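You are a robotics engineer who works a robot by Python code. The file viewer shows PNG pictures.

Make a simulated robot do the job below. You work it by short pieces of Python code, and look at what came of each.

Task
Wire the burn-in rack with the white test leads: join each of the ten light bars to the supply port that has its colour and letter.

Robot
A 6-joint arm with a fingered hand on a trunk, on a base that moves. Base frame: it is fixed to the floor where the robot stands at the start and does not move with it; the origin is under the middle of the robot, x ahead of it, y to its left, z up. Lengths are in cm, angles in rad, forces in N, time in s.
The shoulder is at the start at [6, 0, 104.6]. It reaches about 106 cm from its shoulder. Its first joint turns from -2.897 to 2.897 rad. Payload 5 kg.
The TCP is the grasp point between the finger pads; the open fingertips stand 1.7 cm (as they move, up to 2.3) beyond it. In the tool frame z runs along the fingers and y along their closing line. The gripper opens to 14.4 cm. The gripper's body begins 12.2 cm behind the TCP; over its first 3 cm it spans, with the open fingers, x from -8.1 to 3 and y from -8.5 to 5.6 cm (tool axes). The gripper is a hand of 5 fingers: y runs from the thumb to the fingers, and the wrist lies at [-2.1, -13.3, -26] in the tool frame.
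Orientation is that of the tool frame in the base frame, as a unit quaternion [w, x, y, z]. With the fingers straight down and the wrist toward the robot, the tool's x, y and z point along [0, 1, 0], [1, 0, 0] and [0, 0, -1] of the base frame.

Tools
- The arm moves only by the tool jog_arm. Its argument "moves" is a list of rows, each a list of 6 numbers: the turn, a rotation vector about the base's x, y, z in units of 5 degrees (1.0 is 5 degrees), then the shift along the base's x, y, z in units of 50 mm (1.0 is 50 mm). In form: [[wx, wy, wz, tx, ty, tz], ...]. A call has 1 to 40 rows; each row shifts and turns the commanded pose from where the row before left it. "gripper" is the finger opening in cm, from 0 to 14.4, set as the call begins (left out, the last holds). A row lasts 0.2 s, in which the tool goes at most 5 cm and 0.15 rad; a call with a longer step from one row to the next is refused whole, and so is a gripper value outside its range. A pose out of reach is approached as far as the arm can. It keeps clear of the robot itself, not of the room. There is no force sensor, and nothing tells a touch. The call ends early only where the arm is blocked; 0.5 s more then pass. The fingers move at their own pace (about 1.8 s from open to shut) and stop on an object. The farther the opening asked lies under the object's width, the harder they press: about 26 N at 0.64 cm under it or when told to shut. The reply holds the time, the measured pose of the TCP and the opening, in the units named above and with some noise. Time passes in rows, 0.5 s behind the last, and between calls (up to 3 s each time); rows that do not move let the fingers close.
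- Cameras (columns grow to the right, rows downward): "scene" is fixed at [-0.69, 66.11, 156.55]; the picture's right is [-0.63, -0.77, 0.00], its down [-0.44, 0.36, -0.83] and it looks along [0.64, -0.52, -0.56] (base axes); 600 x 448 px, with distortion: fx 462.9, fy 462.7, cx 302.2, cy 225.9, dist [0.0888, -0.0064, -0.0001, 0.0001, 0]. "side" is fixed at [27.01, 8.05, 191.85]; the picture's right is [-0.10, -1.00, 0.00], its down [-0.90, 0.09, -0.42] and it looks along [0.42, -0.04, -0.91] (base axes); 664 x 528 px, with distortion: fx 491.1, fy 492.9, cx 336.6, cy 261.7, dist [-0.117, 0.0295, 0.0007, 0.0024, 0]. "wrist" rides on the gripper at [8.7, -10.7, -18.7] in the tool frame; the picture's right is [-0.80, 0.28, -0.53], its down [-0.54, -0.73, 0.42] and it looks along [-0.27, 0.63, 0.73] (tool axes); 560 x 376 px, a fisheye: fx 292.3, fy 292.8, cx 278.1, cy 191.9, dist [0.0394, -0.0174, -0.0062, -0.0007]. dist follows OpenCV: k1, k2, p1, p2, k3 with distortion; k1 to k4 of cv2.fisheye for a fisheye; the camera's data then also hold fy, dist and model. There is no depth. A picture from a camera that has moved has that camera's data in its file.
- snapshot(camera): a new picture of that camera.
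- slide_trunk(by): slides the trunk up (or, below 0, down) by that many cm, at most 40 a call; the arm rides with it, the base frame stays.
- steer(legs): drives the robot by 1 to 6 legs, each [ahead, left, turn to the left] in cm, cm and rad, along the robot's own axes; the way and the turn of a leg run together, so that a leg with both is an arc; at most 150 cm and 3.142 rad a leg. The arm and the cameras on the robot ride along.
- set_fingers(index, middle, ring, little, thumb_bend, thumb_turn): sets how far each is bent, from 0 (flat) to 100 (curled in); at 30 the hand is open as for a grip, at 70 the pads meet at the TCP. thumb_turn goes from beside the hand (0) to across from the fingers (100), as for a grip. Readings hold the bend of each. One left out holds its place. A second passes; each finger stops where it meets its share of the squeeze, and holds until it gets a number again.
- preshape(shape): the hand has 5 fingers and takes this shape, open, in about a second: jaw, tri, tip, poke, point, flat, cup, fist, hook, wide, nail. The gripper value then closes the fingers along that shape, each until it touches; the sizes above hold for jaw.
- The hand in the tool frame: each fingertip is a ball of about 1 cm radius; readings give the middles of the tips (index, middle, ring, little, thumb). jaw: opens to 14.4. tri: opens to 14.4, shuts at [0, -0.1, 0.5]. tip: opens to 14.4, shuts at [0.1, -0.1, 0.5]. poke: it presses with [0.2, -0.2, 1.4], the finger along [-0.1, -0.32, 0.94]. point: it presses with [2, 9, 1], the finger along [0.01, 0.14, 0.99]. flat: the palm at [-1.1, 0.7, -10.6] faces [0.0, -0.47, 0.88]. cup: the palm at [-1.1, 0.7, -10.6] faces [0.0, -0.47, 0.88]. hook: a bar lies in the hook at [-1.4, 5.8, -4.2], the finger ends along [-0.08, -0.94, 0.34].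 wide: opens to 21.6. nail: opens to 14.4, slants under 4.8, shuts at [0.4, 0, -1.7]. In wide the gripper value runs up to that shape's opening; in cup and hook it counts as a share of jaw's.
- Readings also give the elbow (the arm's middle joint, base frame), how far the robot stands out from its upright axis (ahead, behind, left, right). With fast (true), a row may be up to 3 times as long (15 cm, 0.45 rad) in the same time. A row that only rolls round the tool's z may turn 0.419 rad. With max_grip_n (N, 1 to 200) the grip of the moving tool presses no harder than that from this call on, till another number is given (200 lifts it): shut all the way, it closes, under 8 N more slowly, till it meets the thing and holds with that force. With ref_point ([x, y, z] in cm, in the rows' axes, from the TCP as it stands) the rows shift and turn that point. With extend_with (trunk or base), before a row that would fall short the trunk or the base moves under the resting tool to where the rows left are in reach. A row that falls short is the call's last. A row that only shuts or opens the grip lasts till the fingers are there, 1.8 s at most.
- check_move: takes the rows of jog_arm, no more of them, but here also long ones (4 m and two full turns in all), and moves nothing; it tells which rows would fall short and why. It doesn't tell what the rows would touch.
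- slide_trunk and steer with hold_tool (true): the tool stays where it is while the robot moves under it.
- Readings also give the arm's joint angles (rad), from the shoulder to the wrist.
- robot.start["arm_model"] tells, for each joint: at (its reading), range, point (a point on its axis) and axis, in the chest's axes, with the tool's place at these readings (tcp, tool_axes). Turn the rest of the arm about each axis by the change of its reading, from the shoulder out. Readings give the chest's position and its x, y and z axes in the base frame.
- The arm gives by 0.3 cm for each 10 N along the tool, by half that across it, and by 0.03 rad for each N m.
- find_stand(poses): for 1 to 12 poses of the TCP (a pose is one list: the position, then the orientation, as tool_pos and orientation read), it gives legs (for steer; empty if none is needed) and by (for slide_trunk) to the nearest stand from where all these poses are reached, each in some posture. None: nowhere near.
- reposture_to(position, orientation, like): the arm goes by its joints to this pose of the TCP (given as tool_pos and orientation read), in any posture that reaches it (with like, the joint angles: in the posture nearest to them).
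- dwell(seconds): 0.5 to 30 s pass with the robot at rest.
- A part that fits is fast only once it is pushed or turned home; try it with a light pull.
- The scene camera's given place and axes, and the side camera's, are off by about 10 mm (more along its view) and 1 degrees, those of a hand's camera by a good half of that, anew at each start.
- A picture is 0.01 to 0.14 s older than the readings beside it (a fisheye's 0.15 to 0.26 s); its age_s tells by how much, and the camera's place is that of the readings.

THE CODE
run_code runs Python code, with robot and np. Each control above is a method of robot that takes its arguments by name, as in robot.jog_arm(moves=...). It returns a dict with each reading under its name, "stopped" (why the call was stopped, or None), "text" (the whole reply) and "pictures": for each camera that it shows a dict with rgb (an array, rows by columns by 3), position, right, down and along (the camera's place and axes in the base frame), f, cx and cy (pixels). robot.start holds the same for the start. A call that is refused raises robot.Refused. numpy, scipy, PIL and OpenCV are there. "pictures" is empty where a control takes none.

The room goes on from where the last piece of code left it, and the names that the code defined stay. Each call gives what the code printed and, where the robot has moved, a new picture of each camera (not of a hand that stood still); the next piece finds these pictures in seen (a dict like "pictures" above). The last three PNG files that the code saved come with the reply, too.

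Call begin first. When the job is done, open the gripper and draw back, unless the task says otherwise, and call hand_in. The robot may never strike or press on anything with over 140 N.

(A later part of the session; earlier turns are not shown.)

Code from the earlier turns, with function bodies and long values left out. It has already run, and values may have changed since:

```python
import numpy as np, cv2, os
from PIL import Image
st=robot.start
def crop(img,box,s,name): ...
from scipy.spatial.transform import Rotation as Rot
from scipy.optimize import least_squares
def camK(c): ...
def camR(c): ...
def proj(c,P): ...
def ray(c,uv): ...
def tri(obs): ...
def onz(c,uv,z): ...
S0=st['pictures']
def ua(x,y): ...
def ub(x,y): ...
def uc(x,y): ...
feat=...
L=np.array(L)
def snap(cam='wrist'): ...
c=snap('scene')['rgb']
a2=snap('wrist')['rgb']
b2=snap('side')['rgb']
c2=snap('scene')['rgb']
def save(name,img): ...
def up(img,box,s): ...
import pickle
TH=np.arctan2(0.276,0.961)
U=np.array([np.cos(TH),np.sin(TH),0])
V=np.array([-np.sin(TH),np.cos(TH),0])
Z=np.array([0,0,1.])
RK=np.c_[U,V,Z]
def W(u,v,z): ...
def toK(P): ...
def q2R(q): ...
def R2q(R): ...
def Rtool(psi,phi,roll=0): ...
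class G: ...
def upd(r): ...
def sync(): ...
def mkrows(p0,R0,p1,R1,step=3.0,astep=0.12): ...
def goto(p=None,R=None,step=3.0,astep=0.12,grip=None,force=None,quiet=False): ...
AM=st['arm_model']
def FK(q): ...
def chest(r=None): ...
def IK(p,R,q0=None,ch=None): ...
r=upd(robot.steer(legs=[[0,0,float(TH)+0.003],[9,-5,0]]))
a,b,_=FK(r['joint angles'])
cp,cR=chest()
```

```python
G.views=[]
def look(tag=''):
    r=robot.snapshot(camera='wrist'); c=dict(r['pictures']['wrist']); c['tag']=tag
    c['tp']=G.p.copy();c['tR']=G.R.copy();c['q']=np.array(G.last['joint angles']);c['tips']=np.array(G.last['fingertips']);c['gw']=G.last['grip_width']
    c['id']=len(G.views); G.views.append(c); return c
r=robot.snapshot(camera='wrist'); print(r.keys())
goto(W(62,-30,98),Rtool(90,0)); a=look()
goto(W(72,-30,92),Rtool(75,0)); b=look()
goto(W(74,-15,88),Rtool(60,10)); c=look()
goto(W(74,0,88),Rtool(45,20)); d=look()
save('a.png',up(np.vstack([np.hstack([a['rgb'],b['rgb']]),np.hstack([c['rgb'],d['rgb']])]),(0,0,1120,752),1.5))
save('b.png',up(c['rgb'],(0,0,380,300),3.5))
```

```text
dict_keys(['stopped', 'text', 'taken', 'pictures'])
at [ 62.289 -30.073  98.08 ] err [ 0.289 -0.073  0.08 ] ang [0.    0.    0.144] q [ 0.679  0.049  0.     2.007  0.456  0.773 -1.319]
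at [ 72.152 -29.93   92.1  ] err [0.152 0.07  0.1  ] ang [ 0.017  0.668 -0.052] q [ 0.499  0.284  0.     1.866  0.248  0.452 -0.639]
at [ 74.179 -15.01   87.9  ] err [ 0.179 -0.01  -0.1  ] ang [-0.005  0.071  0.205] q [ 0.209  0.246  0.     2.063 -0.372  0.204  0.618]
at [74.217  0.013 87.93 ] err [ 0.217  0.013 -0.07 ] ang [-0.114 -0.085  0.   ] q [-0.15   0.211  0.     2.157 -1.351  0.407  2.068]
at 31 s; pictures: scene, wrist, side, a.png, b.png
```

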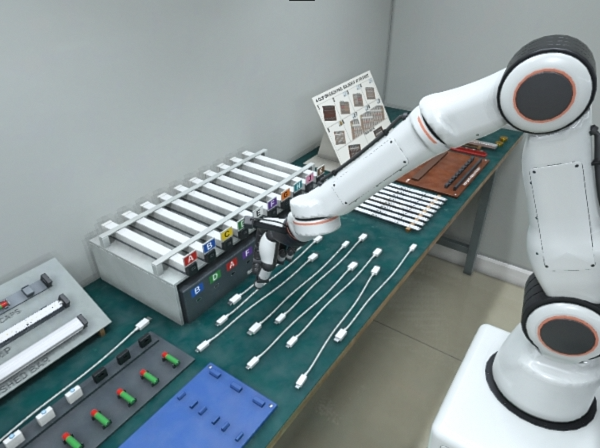

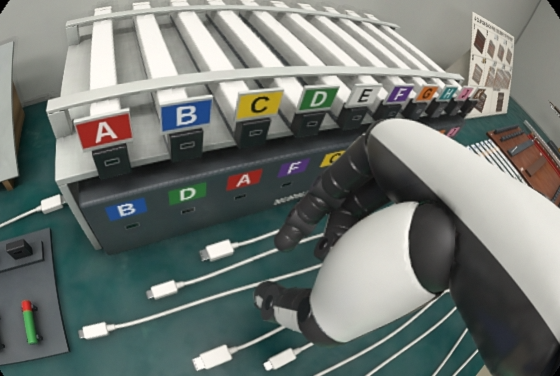

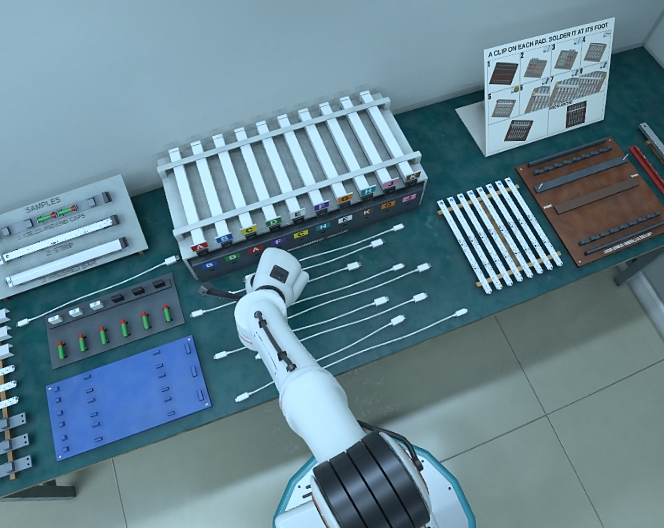

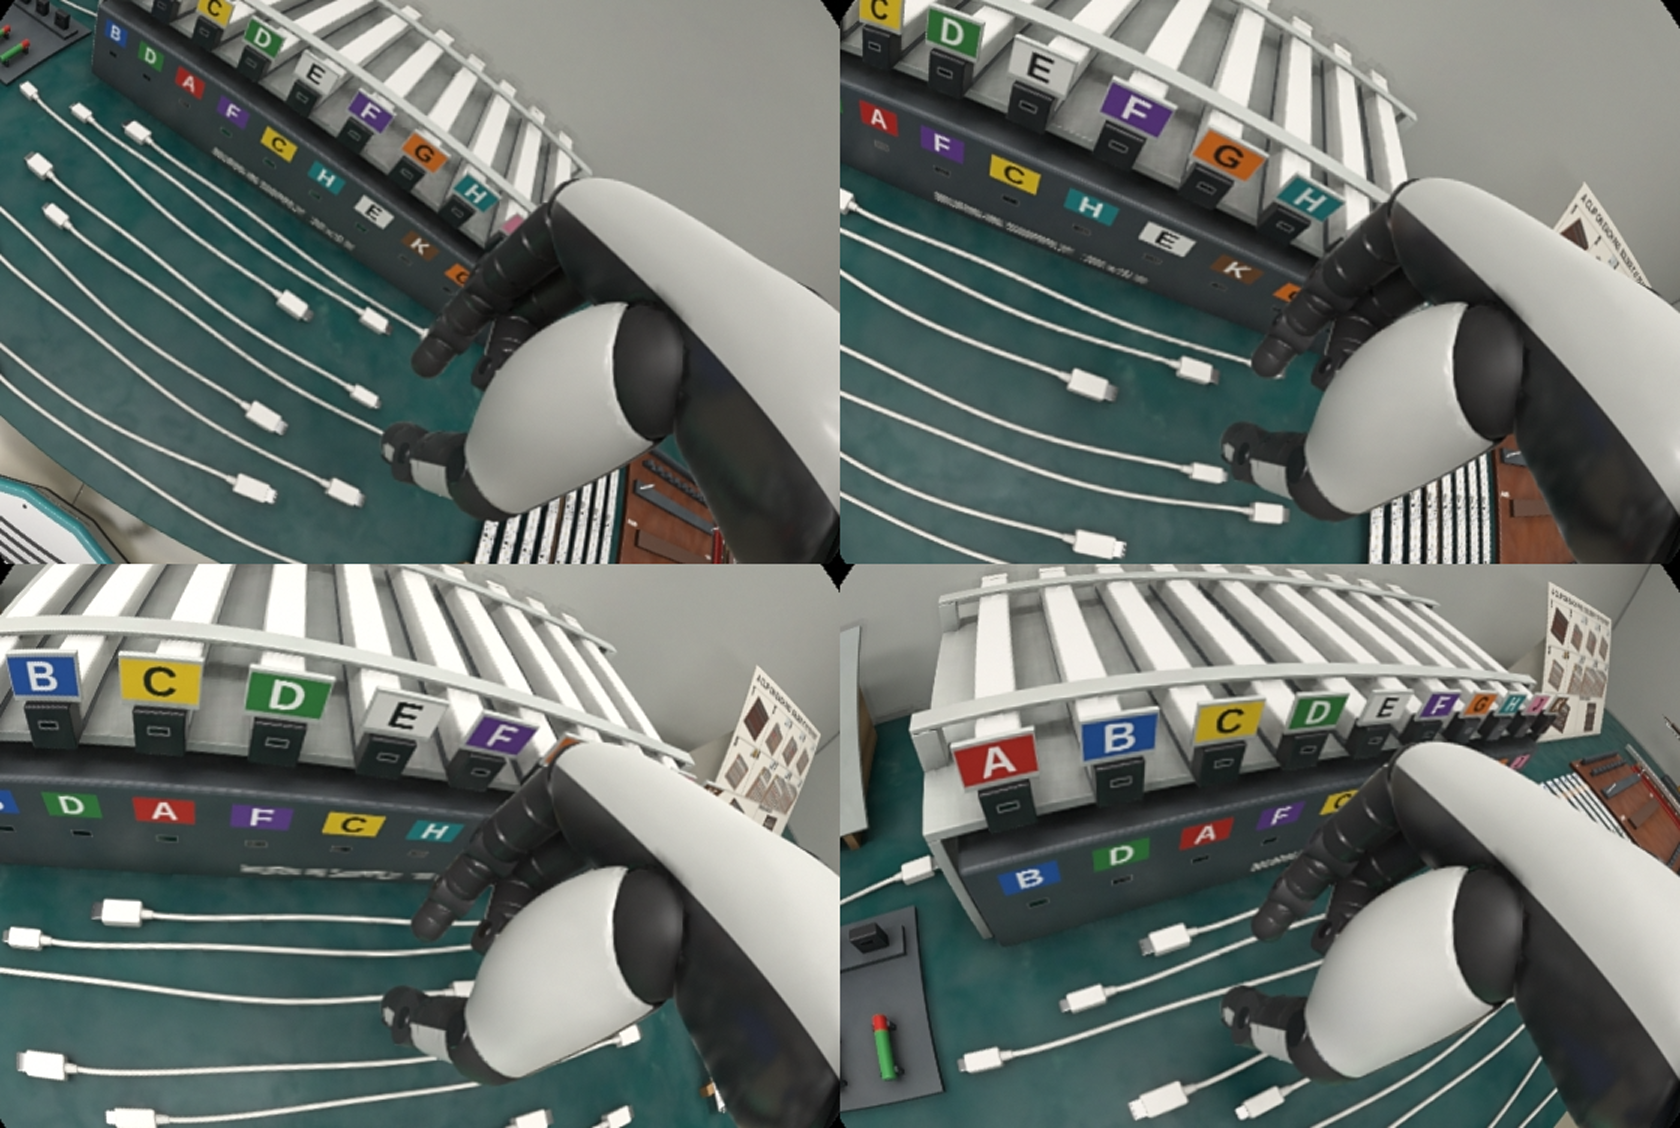

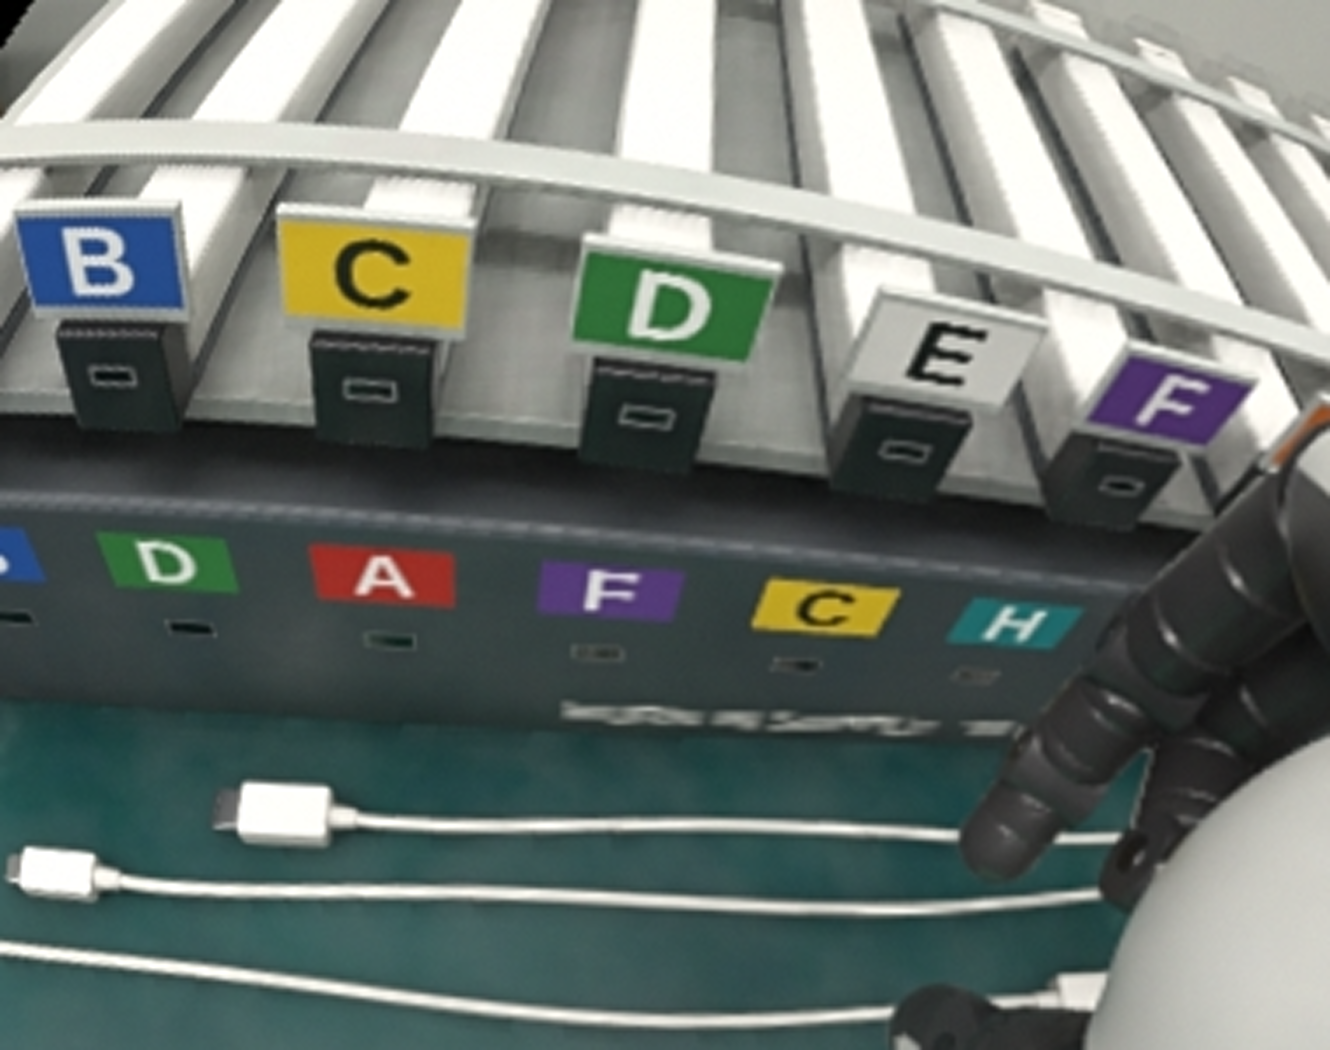

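```python
goto(W(68,0,95),Rtool(45,20))
r=upd(robot.slide_trunk(by=-18,hold_tool=True)); print(r['text']); sync()
for psi,phi,P in [(0,30,(82,11,81)),(0,30,(82,-43,81)),(0,30,(82,-43,89)),(90,30,(80,3,76.5)),(45,30,(65,-15,85)),(-90,30,(80,-38,76.5)),(-90,30,(55,-43,76.5)),(-90,30,(65,-20,76.5)),(90,30,(53,13,76.5))]:
    q=np.array(r['joint angles']);m=9
    for t in np.linspace(0,1,8)[1:]:
        q,e=IK(G.p+(W(*P)-G.p)*t,Rtool(45+(psi-45)*t,20+(phi-20)*t),q); m=min(m,abs(q[5]))
    print(psi,phi,P,q,round(e,3),round(m,2))
```

```text
at [68.057  0.118 94.99 ] err [ 0.057  0.118 -0.01 ] ang [ 0.005 -0.171  0.104] q [-0.175 -0.068  0.     2.281 -1.047  0.51   1.703]
t: 35.8
tool_pos: [65.52, 18.9, 95.14]
orientation: [-0.089, 0.848, 0.501, 0.149]
grip_width: 2.97
shape: tip
bend: [61.0, 93.0, 95.0, 96.0, 61.0, 100.0]
fingertips: [[-0.01, 2.32, 0.58], [-1.18, -0.52, -6.66], [-3.5, -0.94, -7.72], [-5.17, -1.1, -8.77], [0.05, -2.56, 0.37]]
joint angles: [-0.175, -0.232, 0.0, 1.972, -0.733, 0.949, 1.056]
elbow: [11.57, -2.48, 121.72]
trunk travel left (down, up): [-27.5, 31.5]
robot x, y, heading: [9.57, -2.03, 0.287]
stands out: [63.8, 31.9, 31.9, 31.9]
chest position: [9.7, -2.25, 86.53]
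chest axes: [[0.9599, 0.2804, -0.0004], [-0.2804, 0.9599, -0.0005], [0.0003, 0.0006, 1.0]]
0 30 (82, 11, 81) [-0.501  0.515  0.     1.469 -1.289  1.463  2.171] 0.0 0.98
0 30 (82, -43, 81) [ 0.448  0.463  0.     1.549 -0.961  0.632  1.719] 0.0 0.61
0 30 (82, -43, 89) [ 0.448  0.403  0.     1.436 -0.84   0.786  1.478] 0.0 0.74
90 30 (80, 3, 76.5) [ 0.14   0.372  0.     1.804  0.901  0.667 -0.948] 0.0 0.44
45 30 (65, -15, 85) [ 0.362 -0.277  0.     2.32   0.281  0.368  0.207] 0.0 0.37
-90 30 (80, -38, 76.5) [ 0.227  1.311  0.     0.205 -1.954  2.846  1.596] 3.545 1.06
-90 30 (55, -43, 76.5) [ 0.416  0.524  0.     1.574 -1.26   1.898  2.485] 0.0 1.06
-90 30 (65, -20, 76.5) [ 0.011  0.664  0.     1.349 -1.264  2.293  2.523] 0.0 1.12
90 30 (53, 13, 76.5) [-0.111 -0.367  0.     2.625  1.1    0.415 -0.86 ] 0.0 0.37
at 36 s; pictures: scene, wrist, side
```

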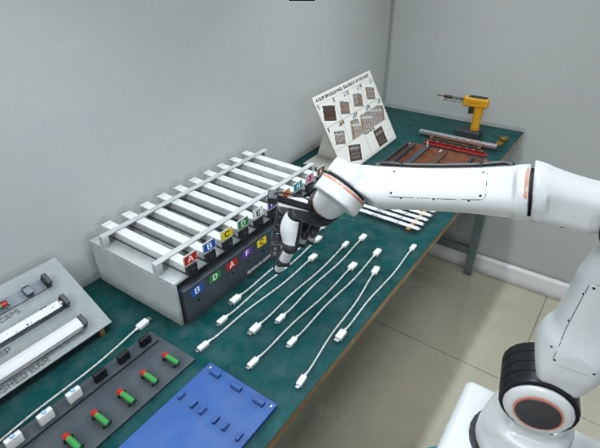

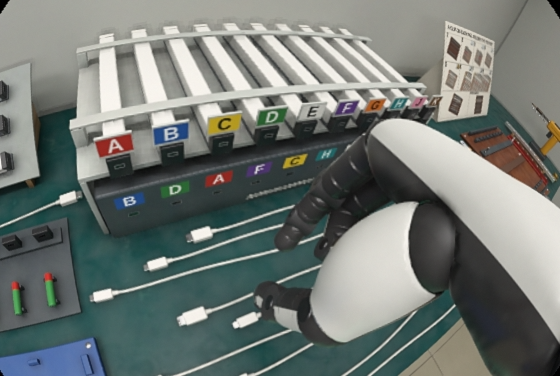

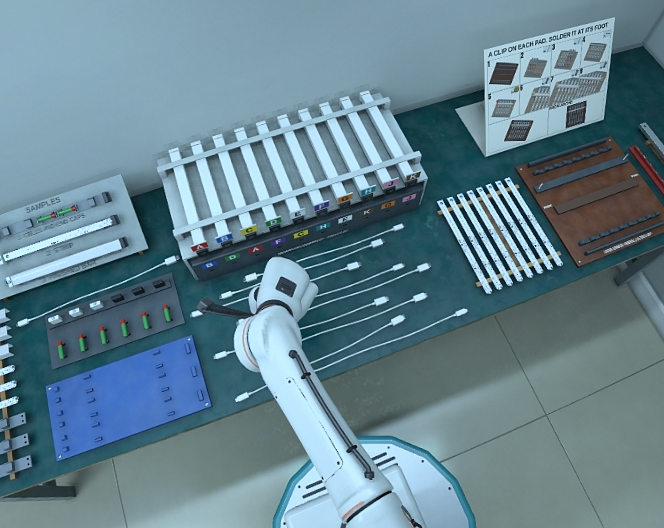

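```python
look()
plan=[(30,45,(74,4,86)),(10,60,(76,5,85)),(0,30,(76,8,85)),(0,45,(76,-4,85)),(20,60,(76,-8,85)),(50,50,(75,-12,85)),(30,30,(76,-18,84)),(0,60,(76,-20,85)),(0,30,(76,-26,85)),(30,60,(76,-30,85)),(60,40,(75,-34,85)),(20,45,(76,-40,86)),(0,60,(76,-44,88)),(30,55,(74,-50,88)),(60,30,(72,-50,88)),(45,45,(66,-34,86)),(45,45,(66,-14,86))]
for psi,phi,P in plan:
    goto(W(*P),Rtool(psi,phi)); robot.dwell(seconds=0.5); look()
vs=G.views[5:]
def sheet(vs,n=3,s=1):
    ims=[v['rgb'] if isinstance(v,dict) else v for v in vs]
    while len(ims)%n: ims.append(np.zeros_like(ims[0]))
    im=np.vstack([np.hstack(ims[i:i+n]) for i in range(0,len(ims),n)])
    return im if s==1 else cv2.resize(im,None,fx=s,fy=s,interpolation=cv2.INTER_CUBIC)
save('a.png',sheet(vs[:9])); save('b.png',sheet(vs[9:]))
```

```text
at [73.999  4.144 86.01 ] err [-0.001  0.144  0.01 ] ang [-0.075  0.15  -0.046] q [-0.284 -0.099  0.     2.251 -1.504  0.56   2.578]
at [75.232  4.706 85.37 ] err [-0.768 -0.294  0.37 ] ang [-1.844  5.358  7.244] q [-0.415  0.01   0.     2.253 -1.813  0.866  3.021]
at [75.291  7.519 85.18 ] err [-0.709 -0.481  0.18 ] ang [2.465 5.832 6.407] q [-0.454  0.241  0.     1.698 -1.166  1.395  1.977]
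at [75.078 -4.562 85.29 ] err [-0.922 -0.562  0.29 ] ang [1.066 5.773 7.217] q [-0.253  0.023  0.     2.077 -1.349  0.951  2.403]
at [75.231 -7.363 85.47 ] err [-0.769  0.637  0.47 ] ang [-3.359  9.038  2.649] q [-0.031 -0.096  0.     2.316 -1.876  0.414  3.012]
at [ 74.199 -11.499  85.46 ] err [-0.801  0.501  0.46 ] ang [-6.844  6.481  2.687] q [ 0.347 -0.026  0.     2.145 -1.904 -0.408  2.845]
at [ 74.281 -12.334  85.26 ] err [-1.719  5.666  1.26 ] ang [ 6.134 -6.098 20.278] q [ 0.33  -0.03   0.     2.136 -2.073 -0.36   2.995]
at [ 74.305 -14.172  86.26 ] err [-1.695  5.828  1.26 ] ang [-7.88  -7.901 18.605] q [ 0.11  -0.021  0.     2.494  0.667 -0.84   1.133]
at [ 74.317 -20.179  86.32 ] err [-1.683  5.821  1.32 ] ang [ 2.533 -8.381 20.127] q [ 0.244 -0.065  0.     2.145  2.389 -0.333 -1.122]
at [ 74.444 -21.006  86.12 ] err [-1.556  8.994  1.12 ] ang [-7.38  12.781 -3.573] q [ 0.354 -0.065  0.     2.218  2.611 -0.009 -1.576]
at [ 74.348 -21.124  86.1  ] err [-0.652 12.876  1.1  ] ang [  2.3    -3.899 -32.891] q [ 0.354 -0.063  0.     2.213  2.601 -0.019 -1.58 ]
at [ 74.383 -21.29   86.16 ] err [-1.617 18.71   0.16 ] ang [-1.008  0.288  6.577] q [ 0.354 -0.065  0.     2.211  2.588 -0.028 -1.559]
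at [ 74.334 -21.245  86.14 ] err [-1.666 22.755 -1.86 ] ang [-4.412 15.298 26.322] q [ 0.354 -0.065  0.     2.21   2.595 -0.03  -1.562]
at [ 74.387 -21.239  86.08 ] err [ 0.387 28.761 -1.92 ] ang [-6.121  8.912 -3.261] q [ 0.356 -0.063  0.     2.211  2.606 -0.021 -1.587]
at [ 74.247 -21.074  86.05 ] err [ 2.247 28.926 -1.95 ] ang [  6.519 -10.364 -31.12 ] q [ 0.349 -0.065  0.     2.203  2.635 -0.049 -1.651]
at [68.21  -5.107 84.16 ] err [ 2.21  28.893 -1.84 ] ang [  9.328  -6.19  -31.881] q [-0.211 -0.237  0.     2.506  1.681 -0.672  0.319]
at [68.35  14.797 84.11 ] err [ 2.35  28.797 -1.89 ] ang [  9.394  -5.95  -31.57 ] q [-0.728  0.026  0.     2.239  2.121 -1.133  0.497]
at 69 s; pictures: scene, wrist, side, a.png, b.png
```

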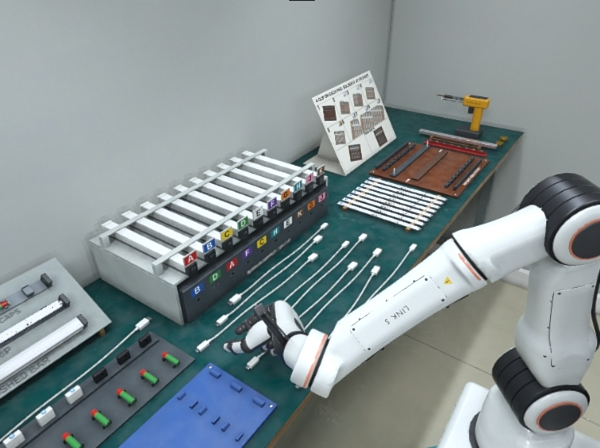

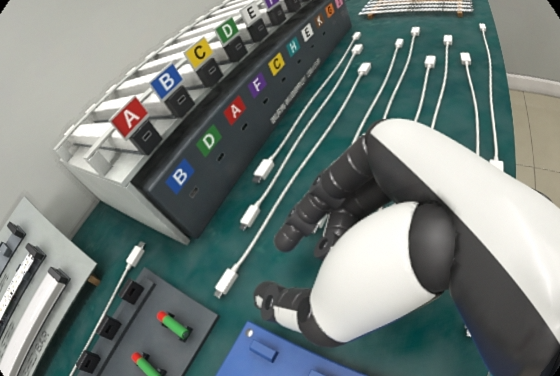

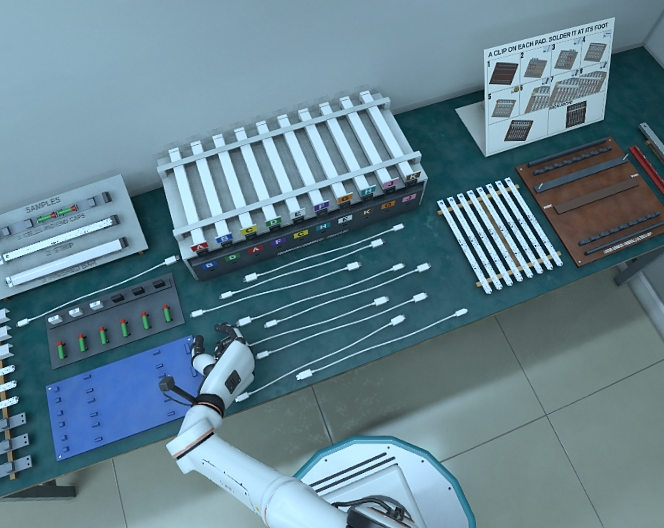

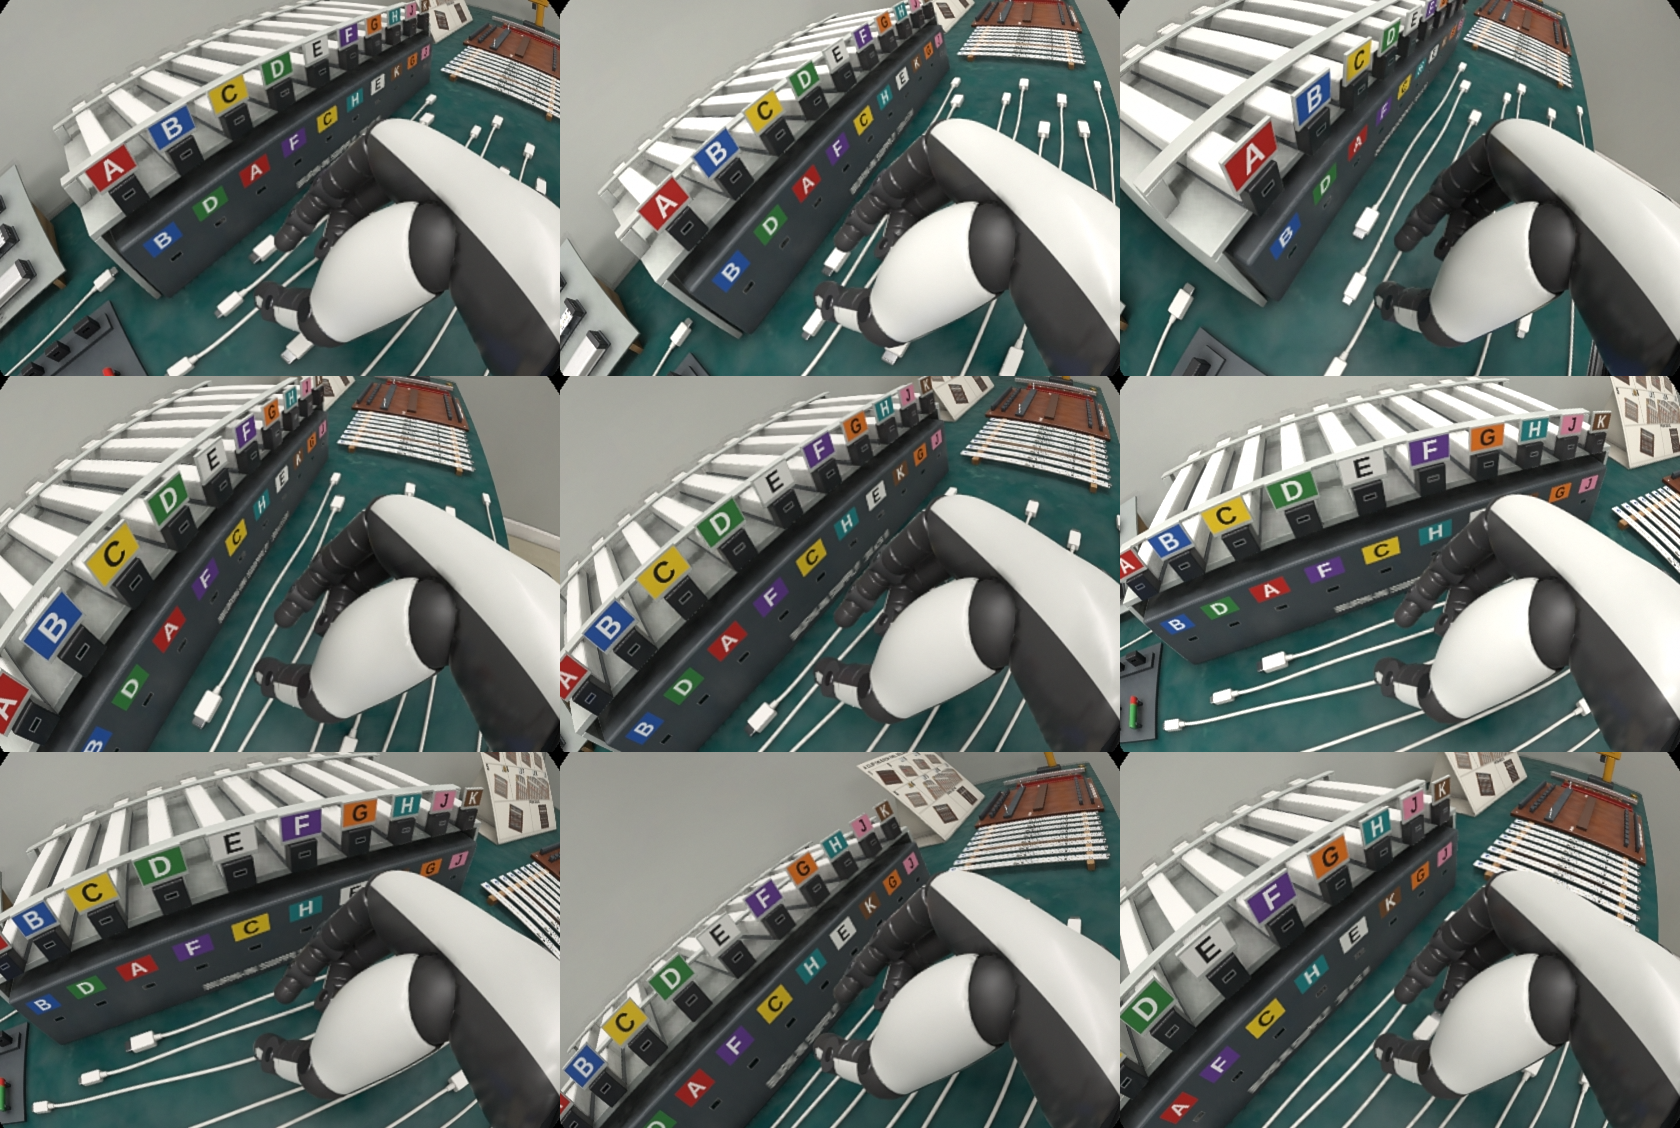

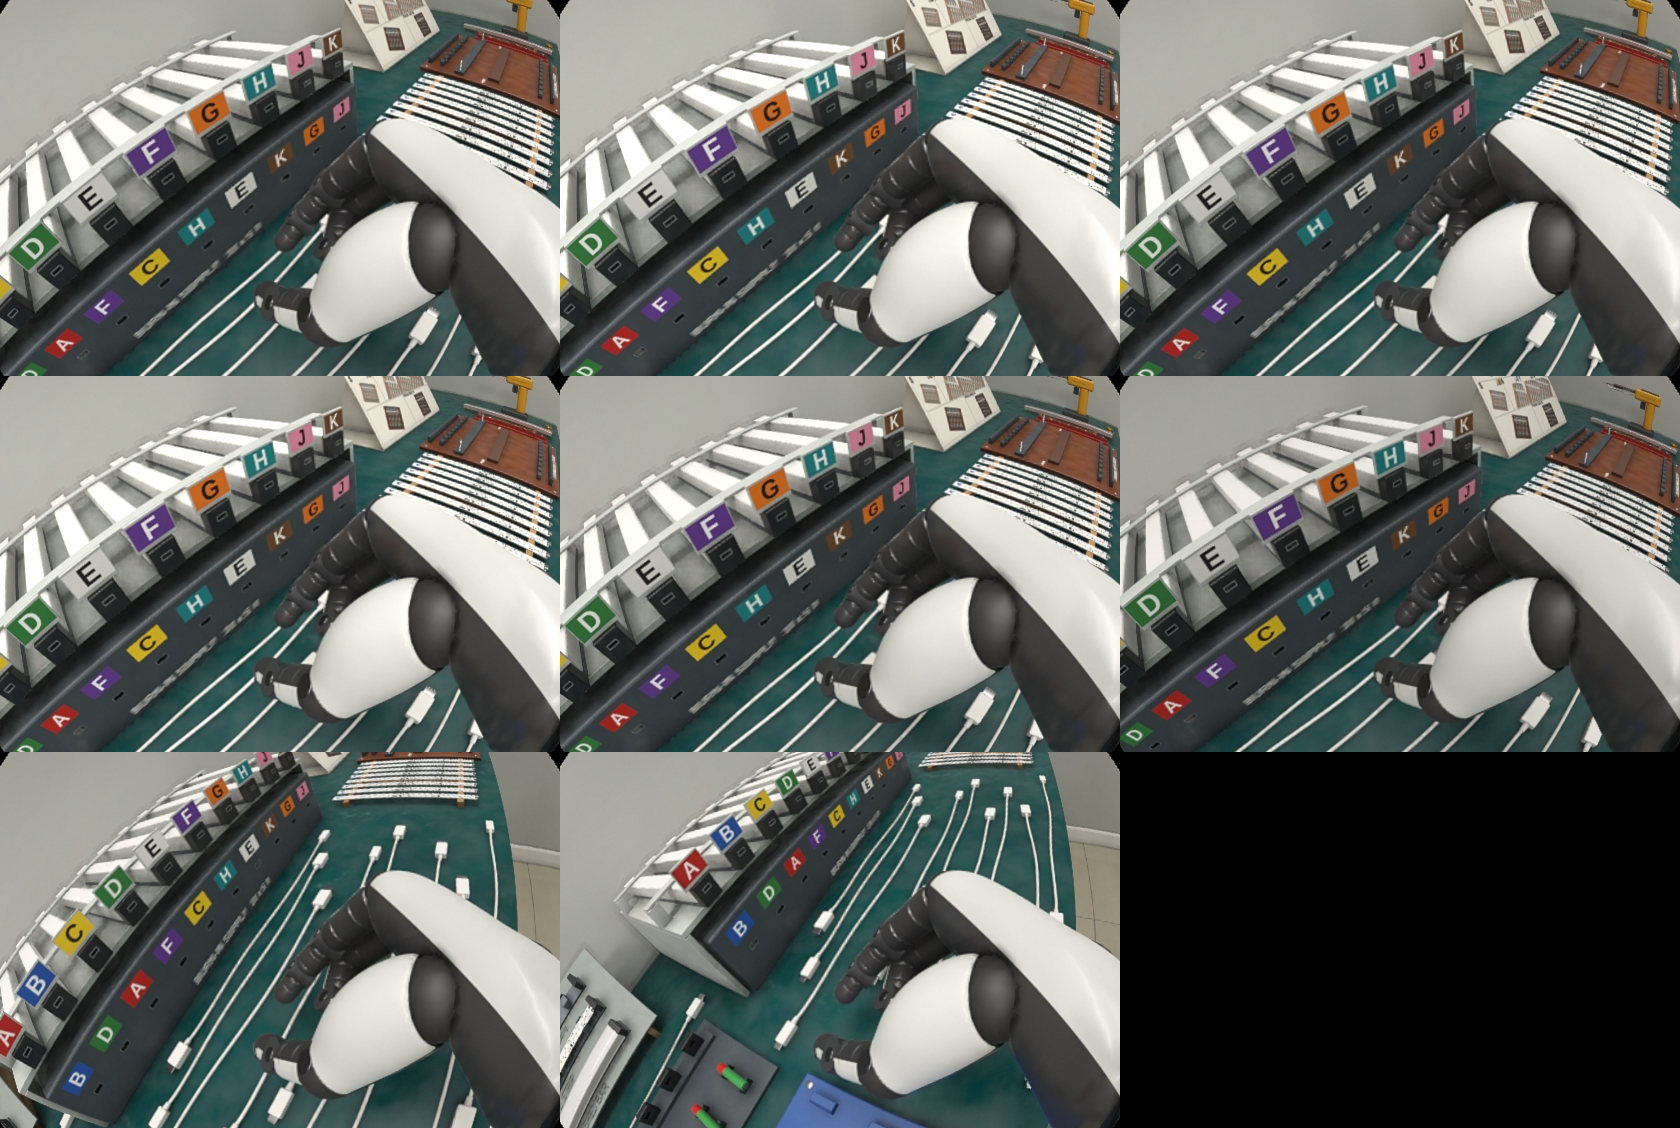

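```python
RANGE=np.array(AM['range'])
def pathq(p0,R0,p1,R1,q=None,n=None,ch=None):
    q=np.array(G.last['joint angles'] if q is None else q); rv=Rot.from_matrix(R1@R0.T).as_rotvec()
    n=n or int(max(1,np.ceil(np.linalg.norm(p1-p0)/3),np.ceil(np.linalg.norm(rv)/0.1))); Q=[];E=0
    for t in np.linspace(0,1,n+1)[1:]:
        q,e=IK(p0+(p1-p0)*t,Rot.from_rotvec(rv*t).as_matrix()@R0,q,ch); Q.append(q);E=max(E,e)
    Q=np.array(Q); idx=[0,1,3,4,5,6]
    marg=np.minimum(Q[:,idx]-RANGE[idx,0],RANGE[idx,1]-Q[:,idx]).min()
    return Q,E,marg
def goto(p=None,R=None,step=3.0,astep=0.12,grip=None,force=None,quiet=True,tol=0.6,check=True):
    p=G.cp.copy() if p is None else np.array(p,float); R=G.cR if R is None else R
    rows=mkrows(G.cp,G.cR,p,R,step,astep)
    if check and (np.linalg.norm(p-G.cp)>1.5 or np.abs(R-G.cR).max()>0.03):
        Q,E,m=pathq(G.cp,G.cR,p,R)
        if E>0.05 or m<0.03 or np.abs(Q[:,5]).min()<0.12:
            raise RuntimeError('path bad E=%.2f margin=%.2f q6min=%.2f q_end=%s'%(E,m,np.abs(Q[:,5]).min(),Q[-1]))
    kw={}
    if grip is not None: kw['gripper']=float(grip)
    if force is not None: kw['max_grip_n']=float(force)
    for i in range(0,len(rows),40):
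        r=upd(robot.jog_arm(moves=rows[i:i+40],**kw)); kw={}
        if r['stopped'] or not r['text'].startswith('t:'):
            print('MSG',r['stopped'],r['text'][:400])
        if r['stopped']:
            sync(); raise RuntimeError('stopped')
    G.cp=p;G.cR=R
    e=G.p-p; ea=Rot.from_matrix(G.R@R.T).as_rotvec()
    if not quiet: print('at',toK(G.p),'err',toK(e),'ang',np.degrees(toK(ea)),'q',np.array(r['joint angles']))
    if np.linalg.norm(e)>tol or np.linalg.norm(ea)>0.05:
        print(r['text']); sync(); raise RuntimeError('off target %s %s'%(toK(e),ea))
    return r
sync()
goto(G.p+np.array([0,0,16])-4*U,quiet=False)
P=W(62,0,104);R=Rtool(30,20)
q,e=IK(P,R,[-0.175,-0.232,0.0,1.972,-0.733,0.949,1.056]); print(q,e)
r=upd(robot.reposture_to(position=list(map(float,P)),orientation=R2q(R),like=list(map(float,q)))); print(r['text']); sync()
```

```text
at [ 64.414  14.856 100.06 ] err [ 0.07   0.047 -0.06 ] ang [0.005 0.256 0.012] q [-0.806 -0.239  0.     2.082  2.456 -1.401  0.168]
[-0.328 -0.328  0.     1.837 -1.027  1.456  1.168] 3.310533236796295e-11
t: 77.2
tool_pos: [59.62, 16.98, 104.01]
orientation: [-0.071, 0.905, 0.387, 0.161]
grip_width: 2.97
shape: tip
bend: [61.0, 93.0, 95.0, 96.0, 61.0, 100.0]
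fingertips: [[-0.01, 2.32, 0.58], [-1.18, -0.52, -6.66], [-3.5, -0.94, -7.72], [-5.17, -1.1, -8.77], [0.05, -2.56, 0.37]]
joint angles: [-0.326, -0.332, 0.0, 1.84, -1.021, 1.454, 1.162]
elbow: [9.15, -5.18, 121.45]
trunk travel left (down, up): [-27.5, 31.5]
robot x, y, heading: [9.57, -2.03, 0.287]
stands out: [56.4, 31.9, 31.9, 31.9]
chest position: [9.69, -2.26, 86.54]
chest axes: [[0.9599, 0.2804, -0.0003], [-0.2804, 0.9599, -0.0005], [0.0001, 0.0006, 1.0]]
at 78 s; pictures: scene, wrist, side
```

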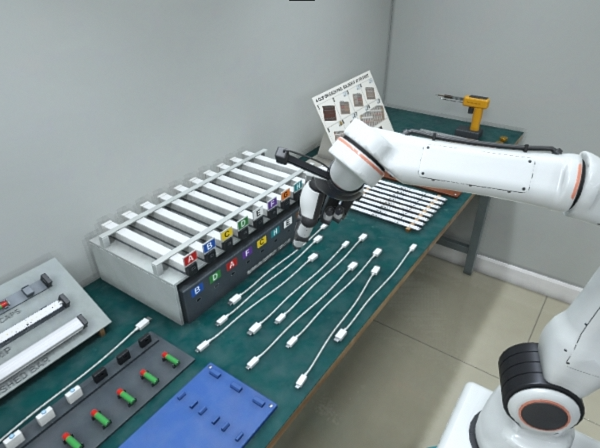

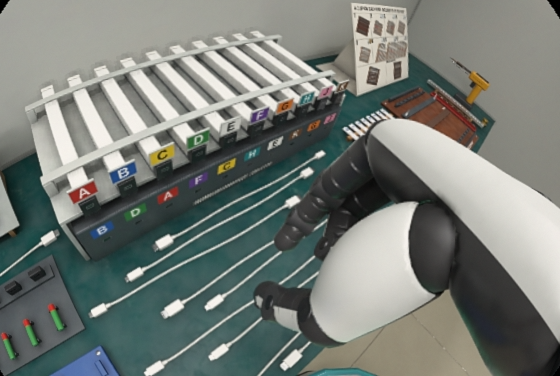

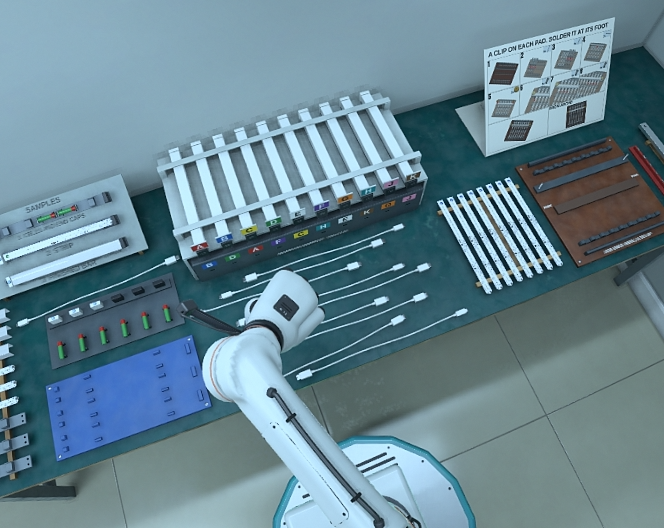

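```python
n0=len(G.views); look()
plan=[(10,30,(72,-10,86)),(0,30,(76,-18,84)),(0,40,(76,-26,84)),(30,25,(77,-32,85)),(0,35,(77,-38,85)),(20,35,(76,-46,90)),(0,40,(76,-52,92)),(40,25,(76,-52,90)),(70,20,(76,-48,90)),(90,20,(74,-38,88)),(90,20,(74,-24,88)),(90,20,(74,-8,88))]
for psi,phi,P in plan:
    try:
        goto(W(*P),Rtool(psi,phi),quiet=False); upd(robot.dwell(seconds=0.5)); look()
    except RuntimeError as e: print(psi,phi,P,e)
vs=G.views[n0:]
save('a.png',sheet(vs[1:]))
```

```text
at [71.848 -9.866 85.92 ] err [-0.152  0.134 -0.08 ] ang [-0.155  0.024  0.023] q [-0.133 -0.052  0.     2.082 -1.19   0.956  2.025]
at [ 76.166 -18.015  84.   ] err [ 0.166 -0.015  0.   ] ang [-0.171  0.296 -0.129] q [-0.002  0.129  0.     1.929 -1.218  0.979  2.077]
at [ 76.01  -26.023  83.96 ] err [ 0.01  -0.023 -0.04 ] ang [-0.016  0.204  0.231] q [ 0.187  0.084  0.     2.056 -1.375  0.649  2.393]
at [ 76.967 -31.927  85.17 ] err [-0.033  0.073  0.17 ] ang [-0.11   0.159 -0.463] q [ 0.463  0.183  0.     1.799 -0.272  0.466  0.744]
at [ 76.977 -37.798  84.98 ] err [-0.023  0.202 -0.02 ] ang [-0.037  0.221 -0.132] q [ 0.41   0.211  0.     1.833 -1.07   0.567  1.934]
at [ 76.022 -46.013  89.97 ] err [ 0.022 -0.013 -0.03 ] ang [ 0.232  0.402 -0.409] q [0.696 0.271 0.    1.623 0.098 0.471 0.464]
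at [ 76.001 -51.812  92.1  ] err [0.001 0.188 0.1  ] ang [0.382 0.148 0.134] q [ 0.67   0.298  0.     1.574 -0.522  0.463  1.332]
at [ 76.064 -51.883  89.8  ] err [ 0.064  0.117 -0.2  ] ang [ 0.072 -0.088 -0.059] q [ 0.817  0.518  0.     1.216  0.229  0.874 -0.253]
at [ 75.896 -47.829  89.92 ] err [-0.104  0.171 -0.08 ] ang [-0.24  -0.105 -0.17 ] q [ 0.829  0.656  0.     0.974  0.264  1.285 -0.888]
at [ 73.784 -37.65   88.15 ] err [-0.216  0.35   0.15 ] ang [-0.126 -0.132 -0.206] q [ 0.766  0.55   0.     1.183  0.316  1.408 -1.244]
at [ 74.038 -23.906  87.92 ] err [ 0.038  0.094 -0.08 ] ang [-0.122 -0.104 -0.364] q [ 0.581  0.295  0.     1.553  0.412  1.155 -1.089]
at [74.09  -7.784 87.83 ] err [ 0.09   0.216 -0.17 ] ang [ 0.054  0.004 -0.182] q [ 0.298  0.11   0.     1.791  0.433  0.901 -0.785]
at 103 s; pictures: scene, wrist, side, a.png
```

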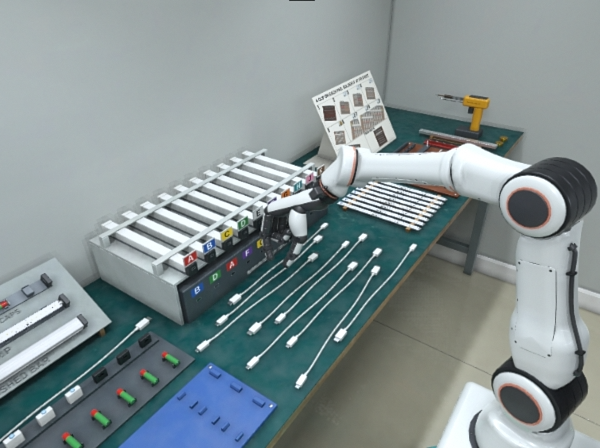

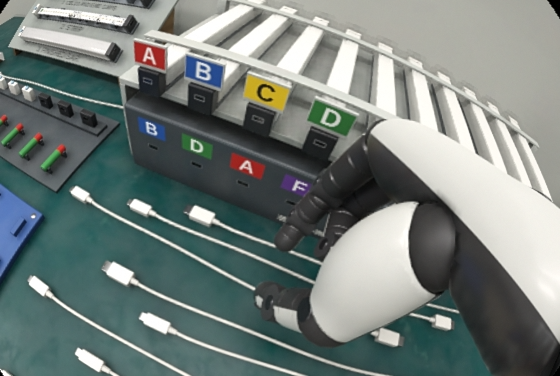

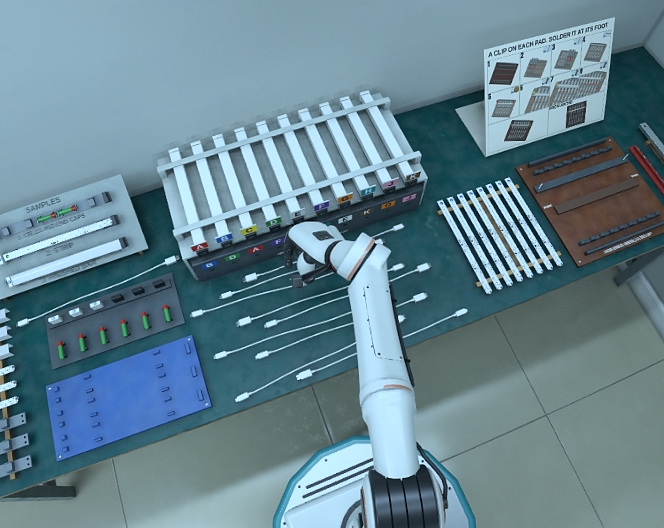

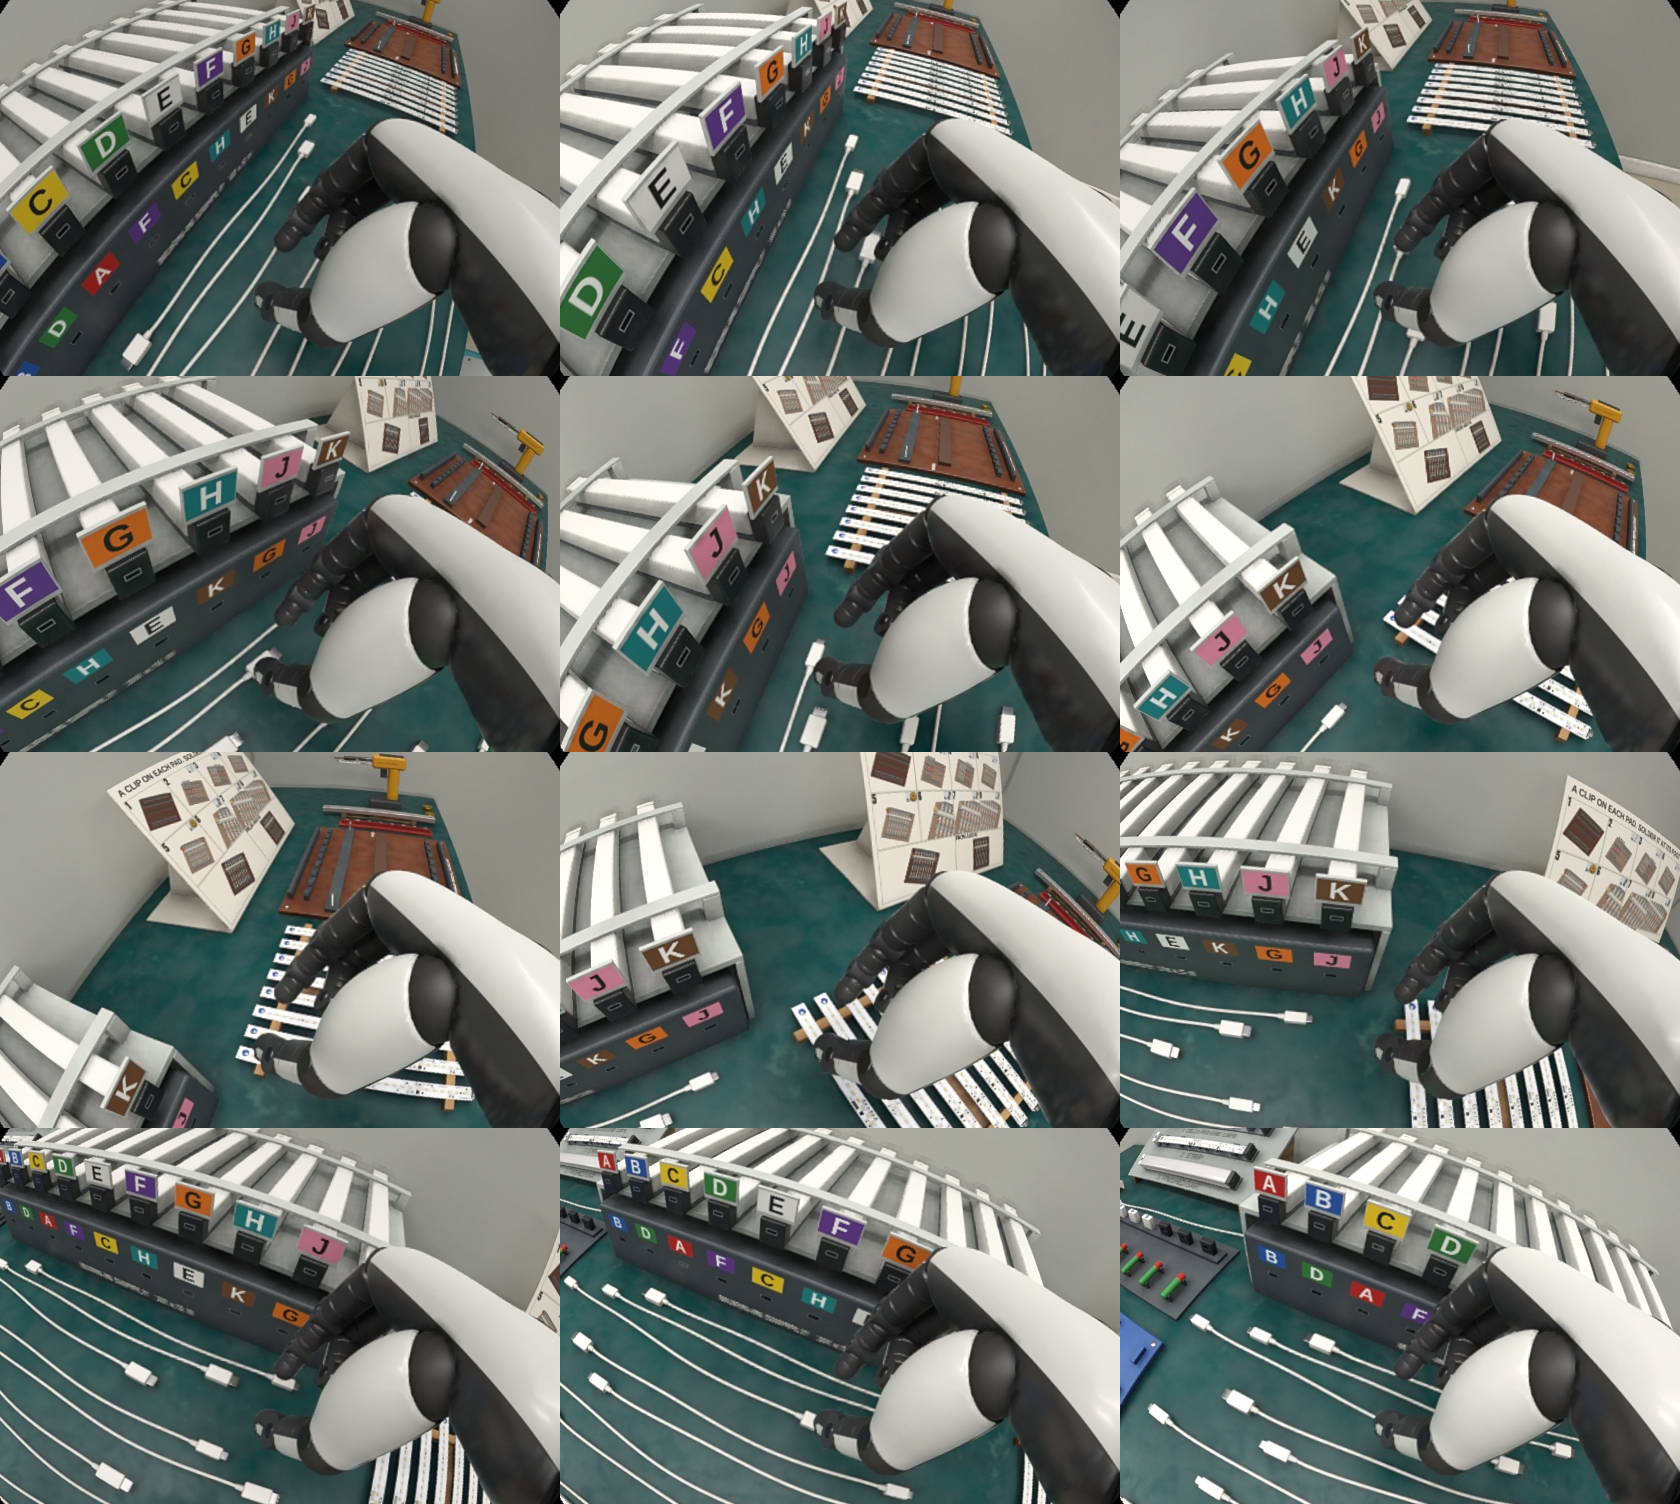

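```python
pickle.dump(G.views,open('views.pkl','wb'))
def rect(c,o,ex,ey,w,h,s=20,interp=cv2.INTER_CUBIC):
    xs=(np.arange(int(w*s))+.5)/s; ys=(np.arange(int(h*s))+.5)/s
    X,Y=np.meshgrid(xs,ys); P=o+X.reshape(-1,1)*ex+Y.reshape(-1,1)*ey
    uv=proj(c,P).astype(np.float32).reshape(len(ys),len(xs),2)
    return cv2.remap(c['rgb'],uv[...,0],uv[...,1],interp)
ims=[rect(G.views[i],W(84.3,18,96),-V,-Z,66,22,22) for i in (2,5,10,12,33)]
save('a.png',np.vstack(ims))
for v in G.views[:3]:
    print(v['tR'].T@(v['position']-v['tp']), (camR(v)@v['tR']).ravel())
```

```text
[  8.737 -10.742 -18.73 ] [-0.796  0.284 -0.535 -0.543 -0.727  0.421 -0.269  0.626  0.732]
[  8.557 -10.648 -18.724] [-0.797  0.283 -0.534 -0.542 -0.725  0.424 -0.268  0.628  0.731]
[  8.778 -10.665 -18.936] [-0.796  0.284 -0.535 -0.543 -0.725  0.423 -0.268  0.627  0.731]
at 103 s; pictures: none, as the robot has not moved
```

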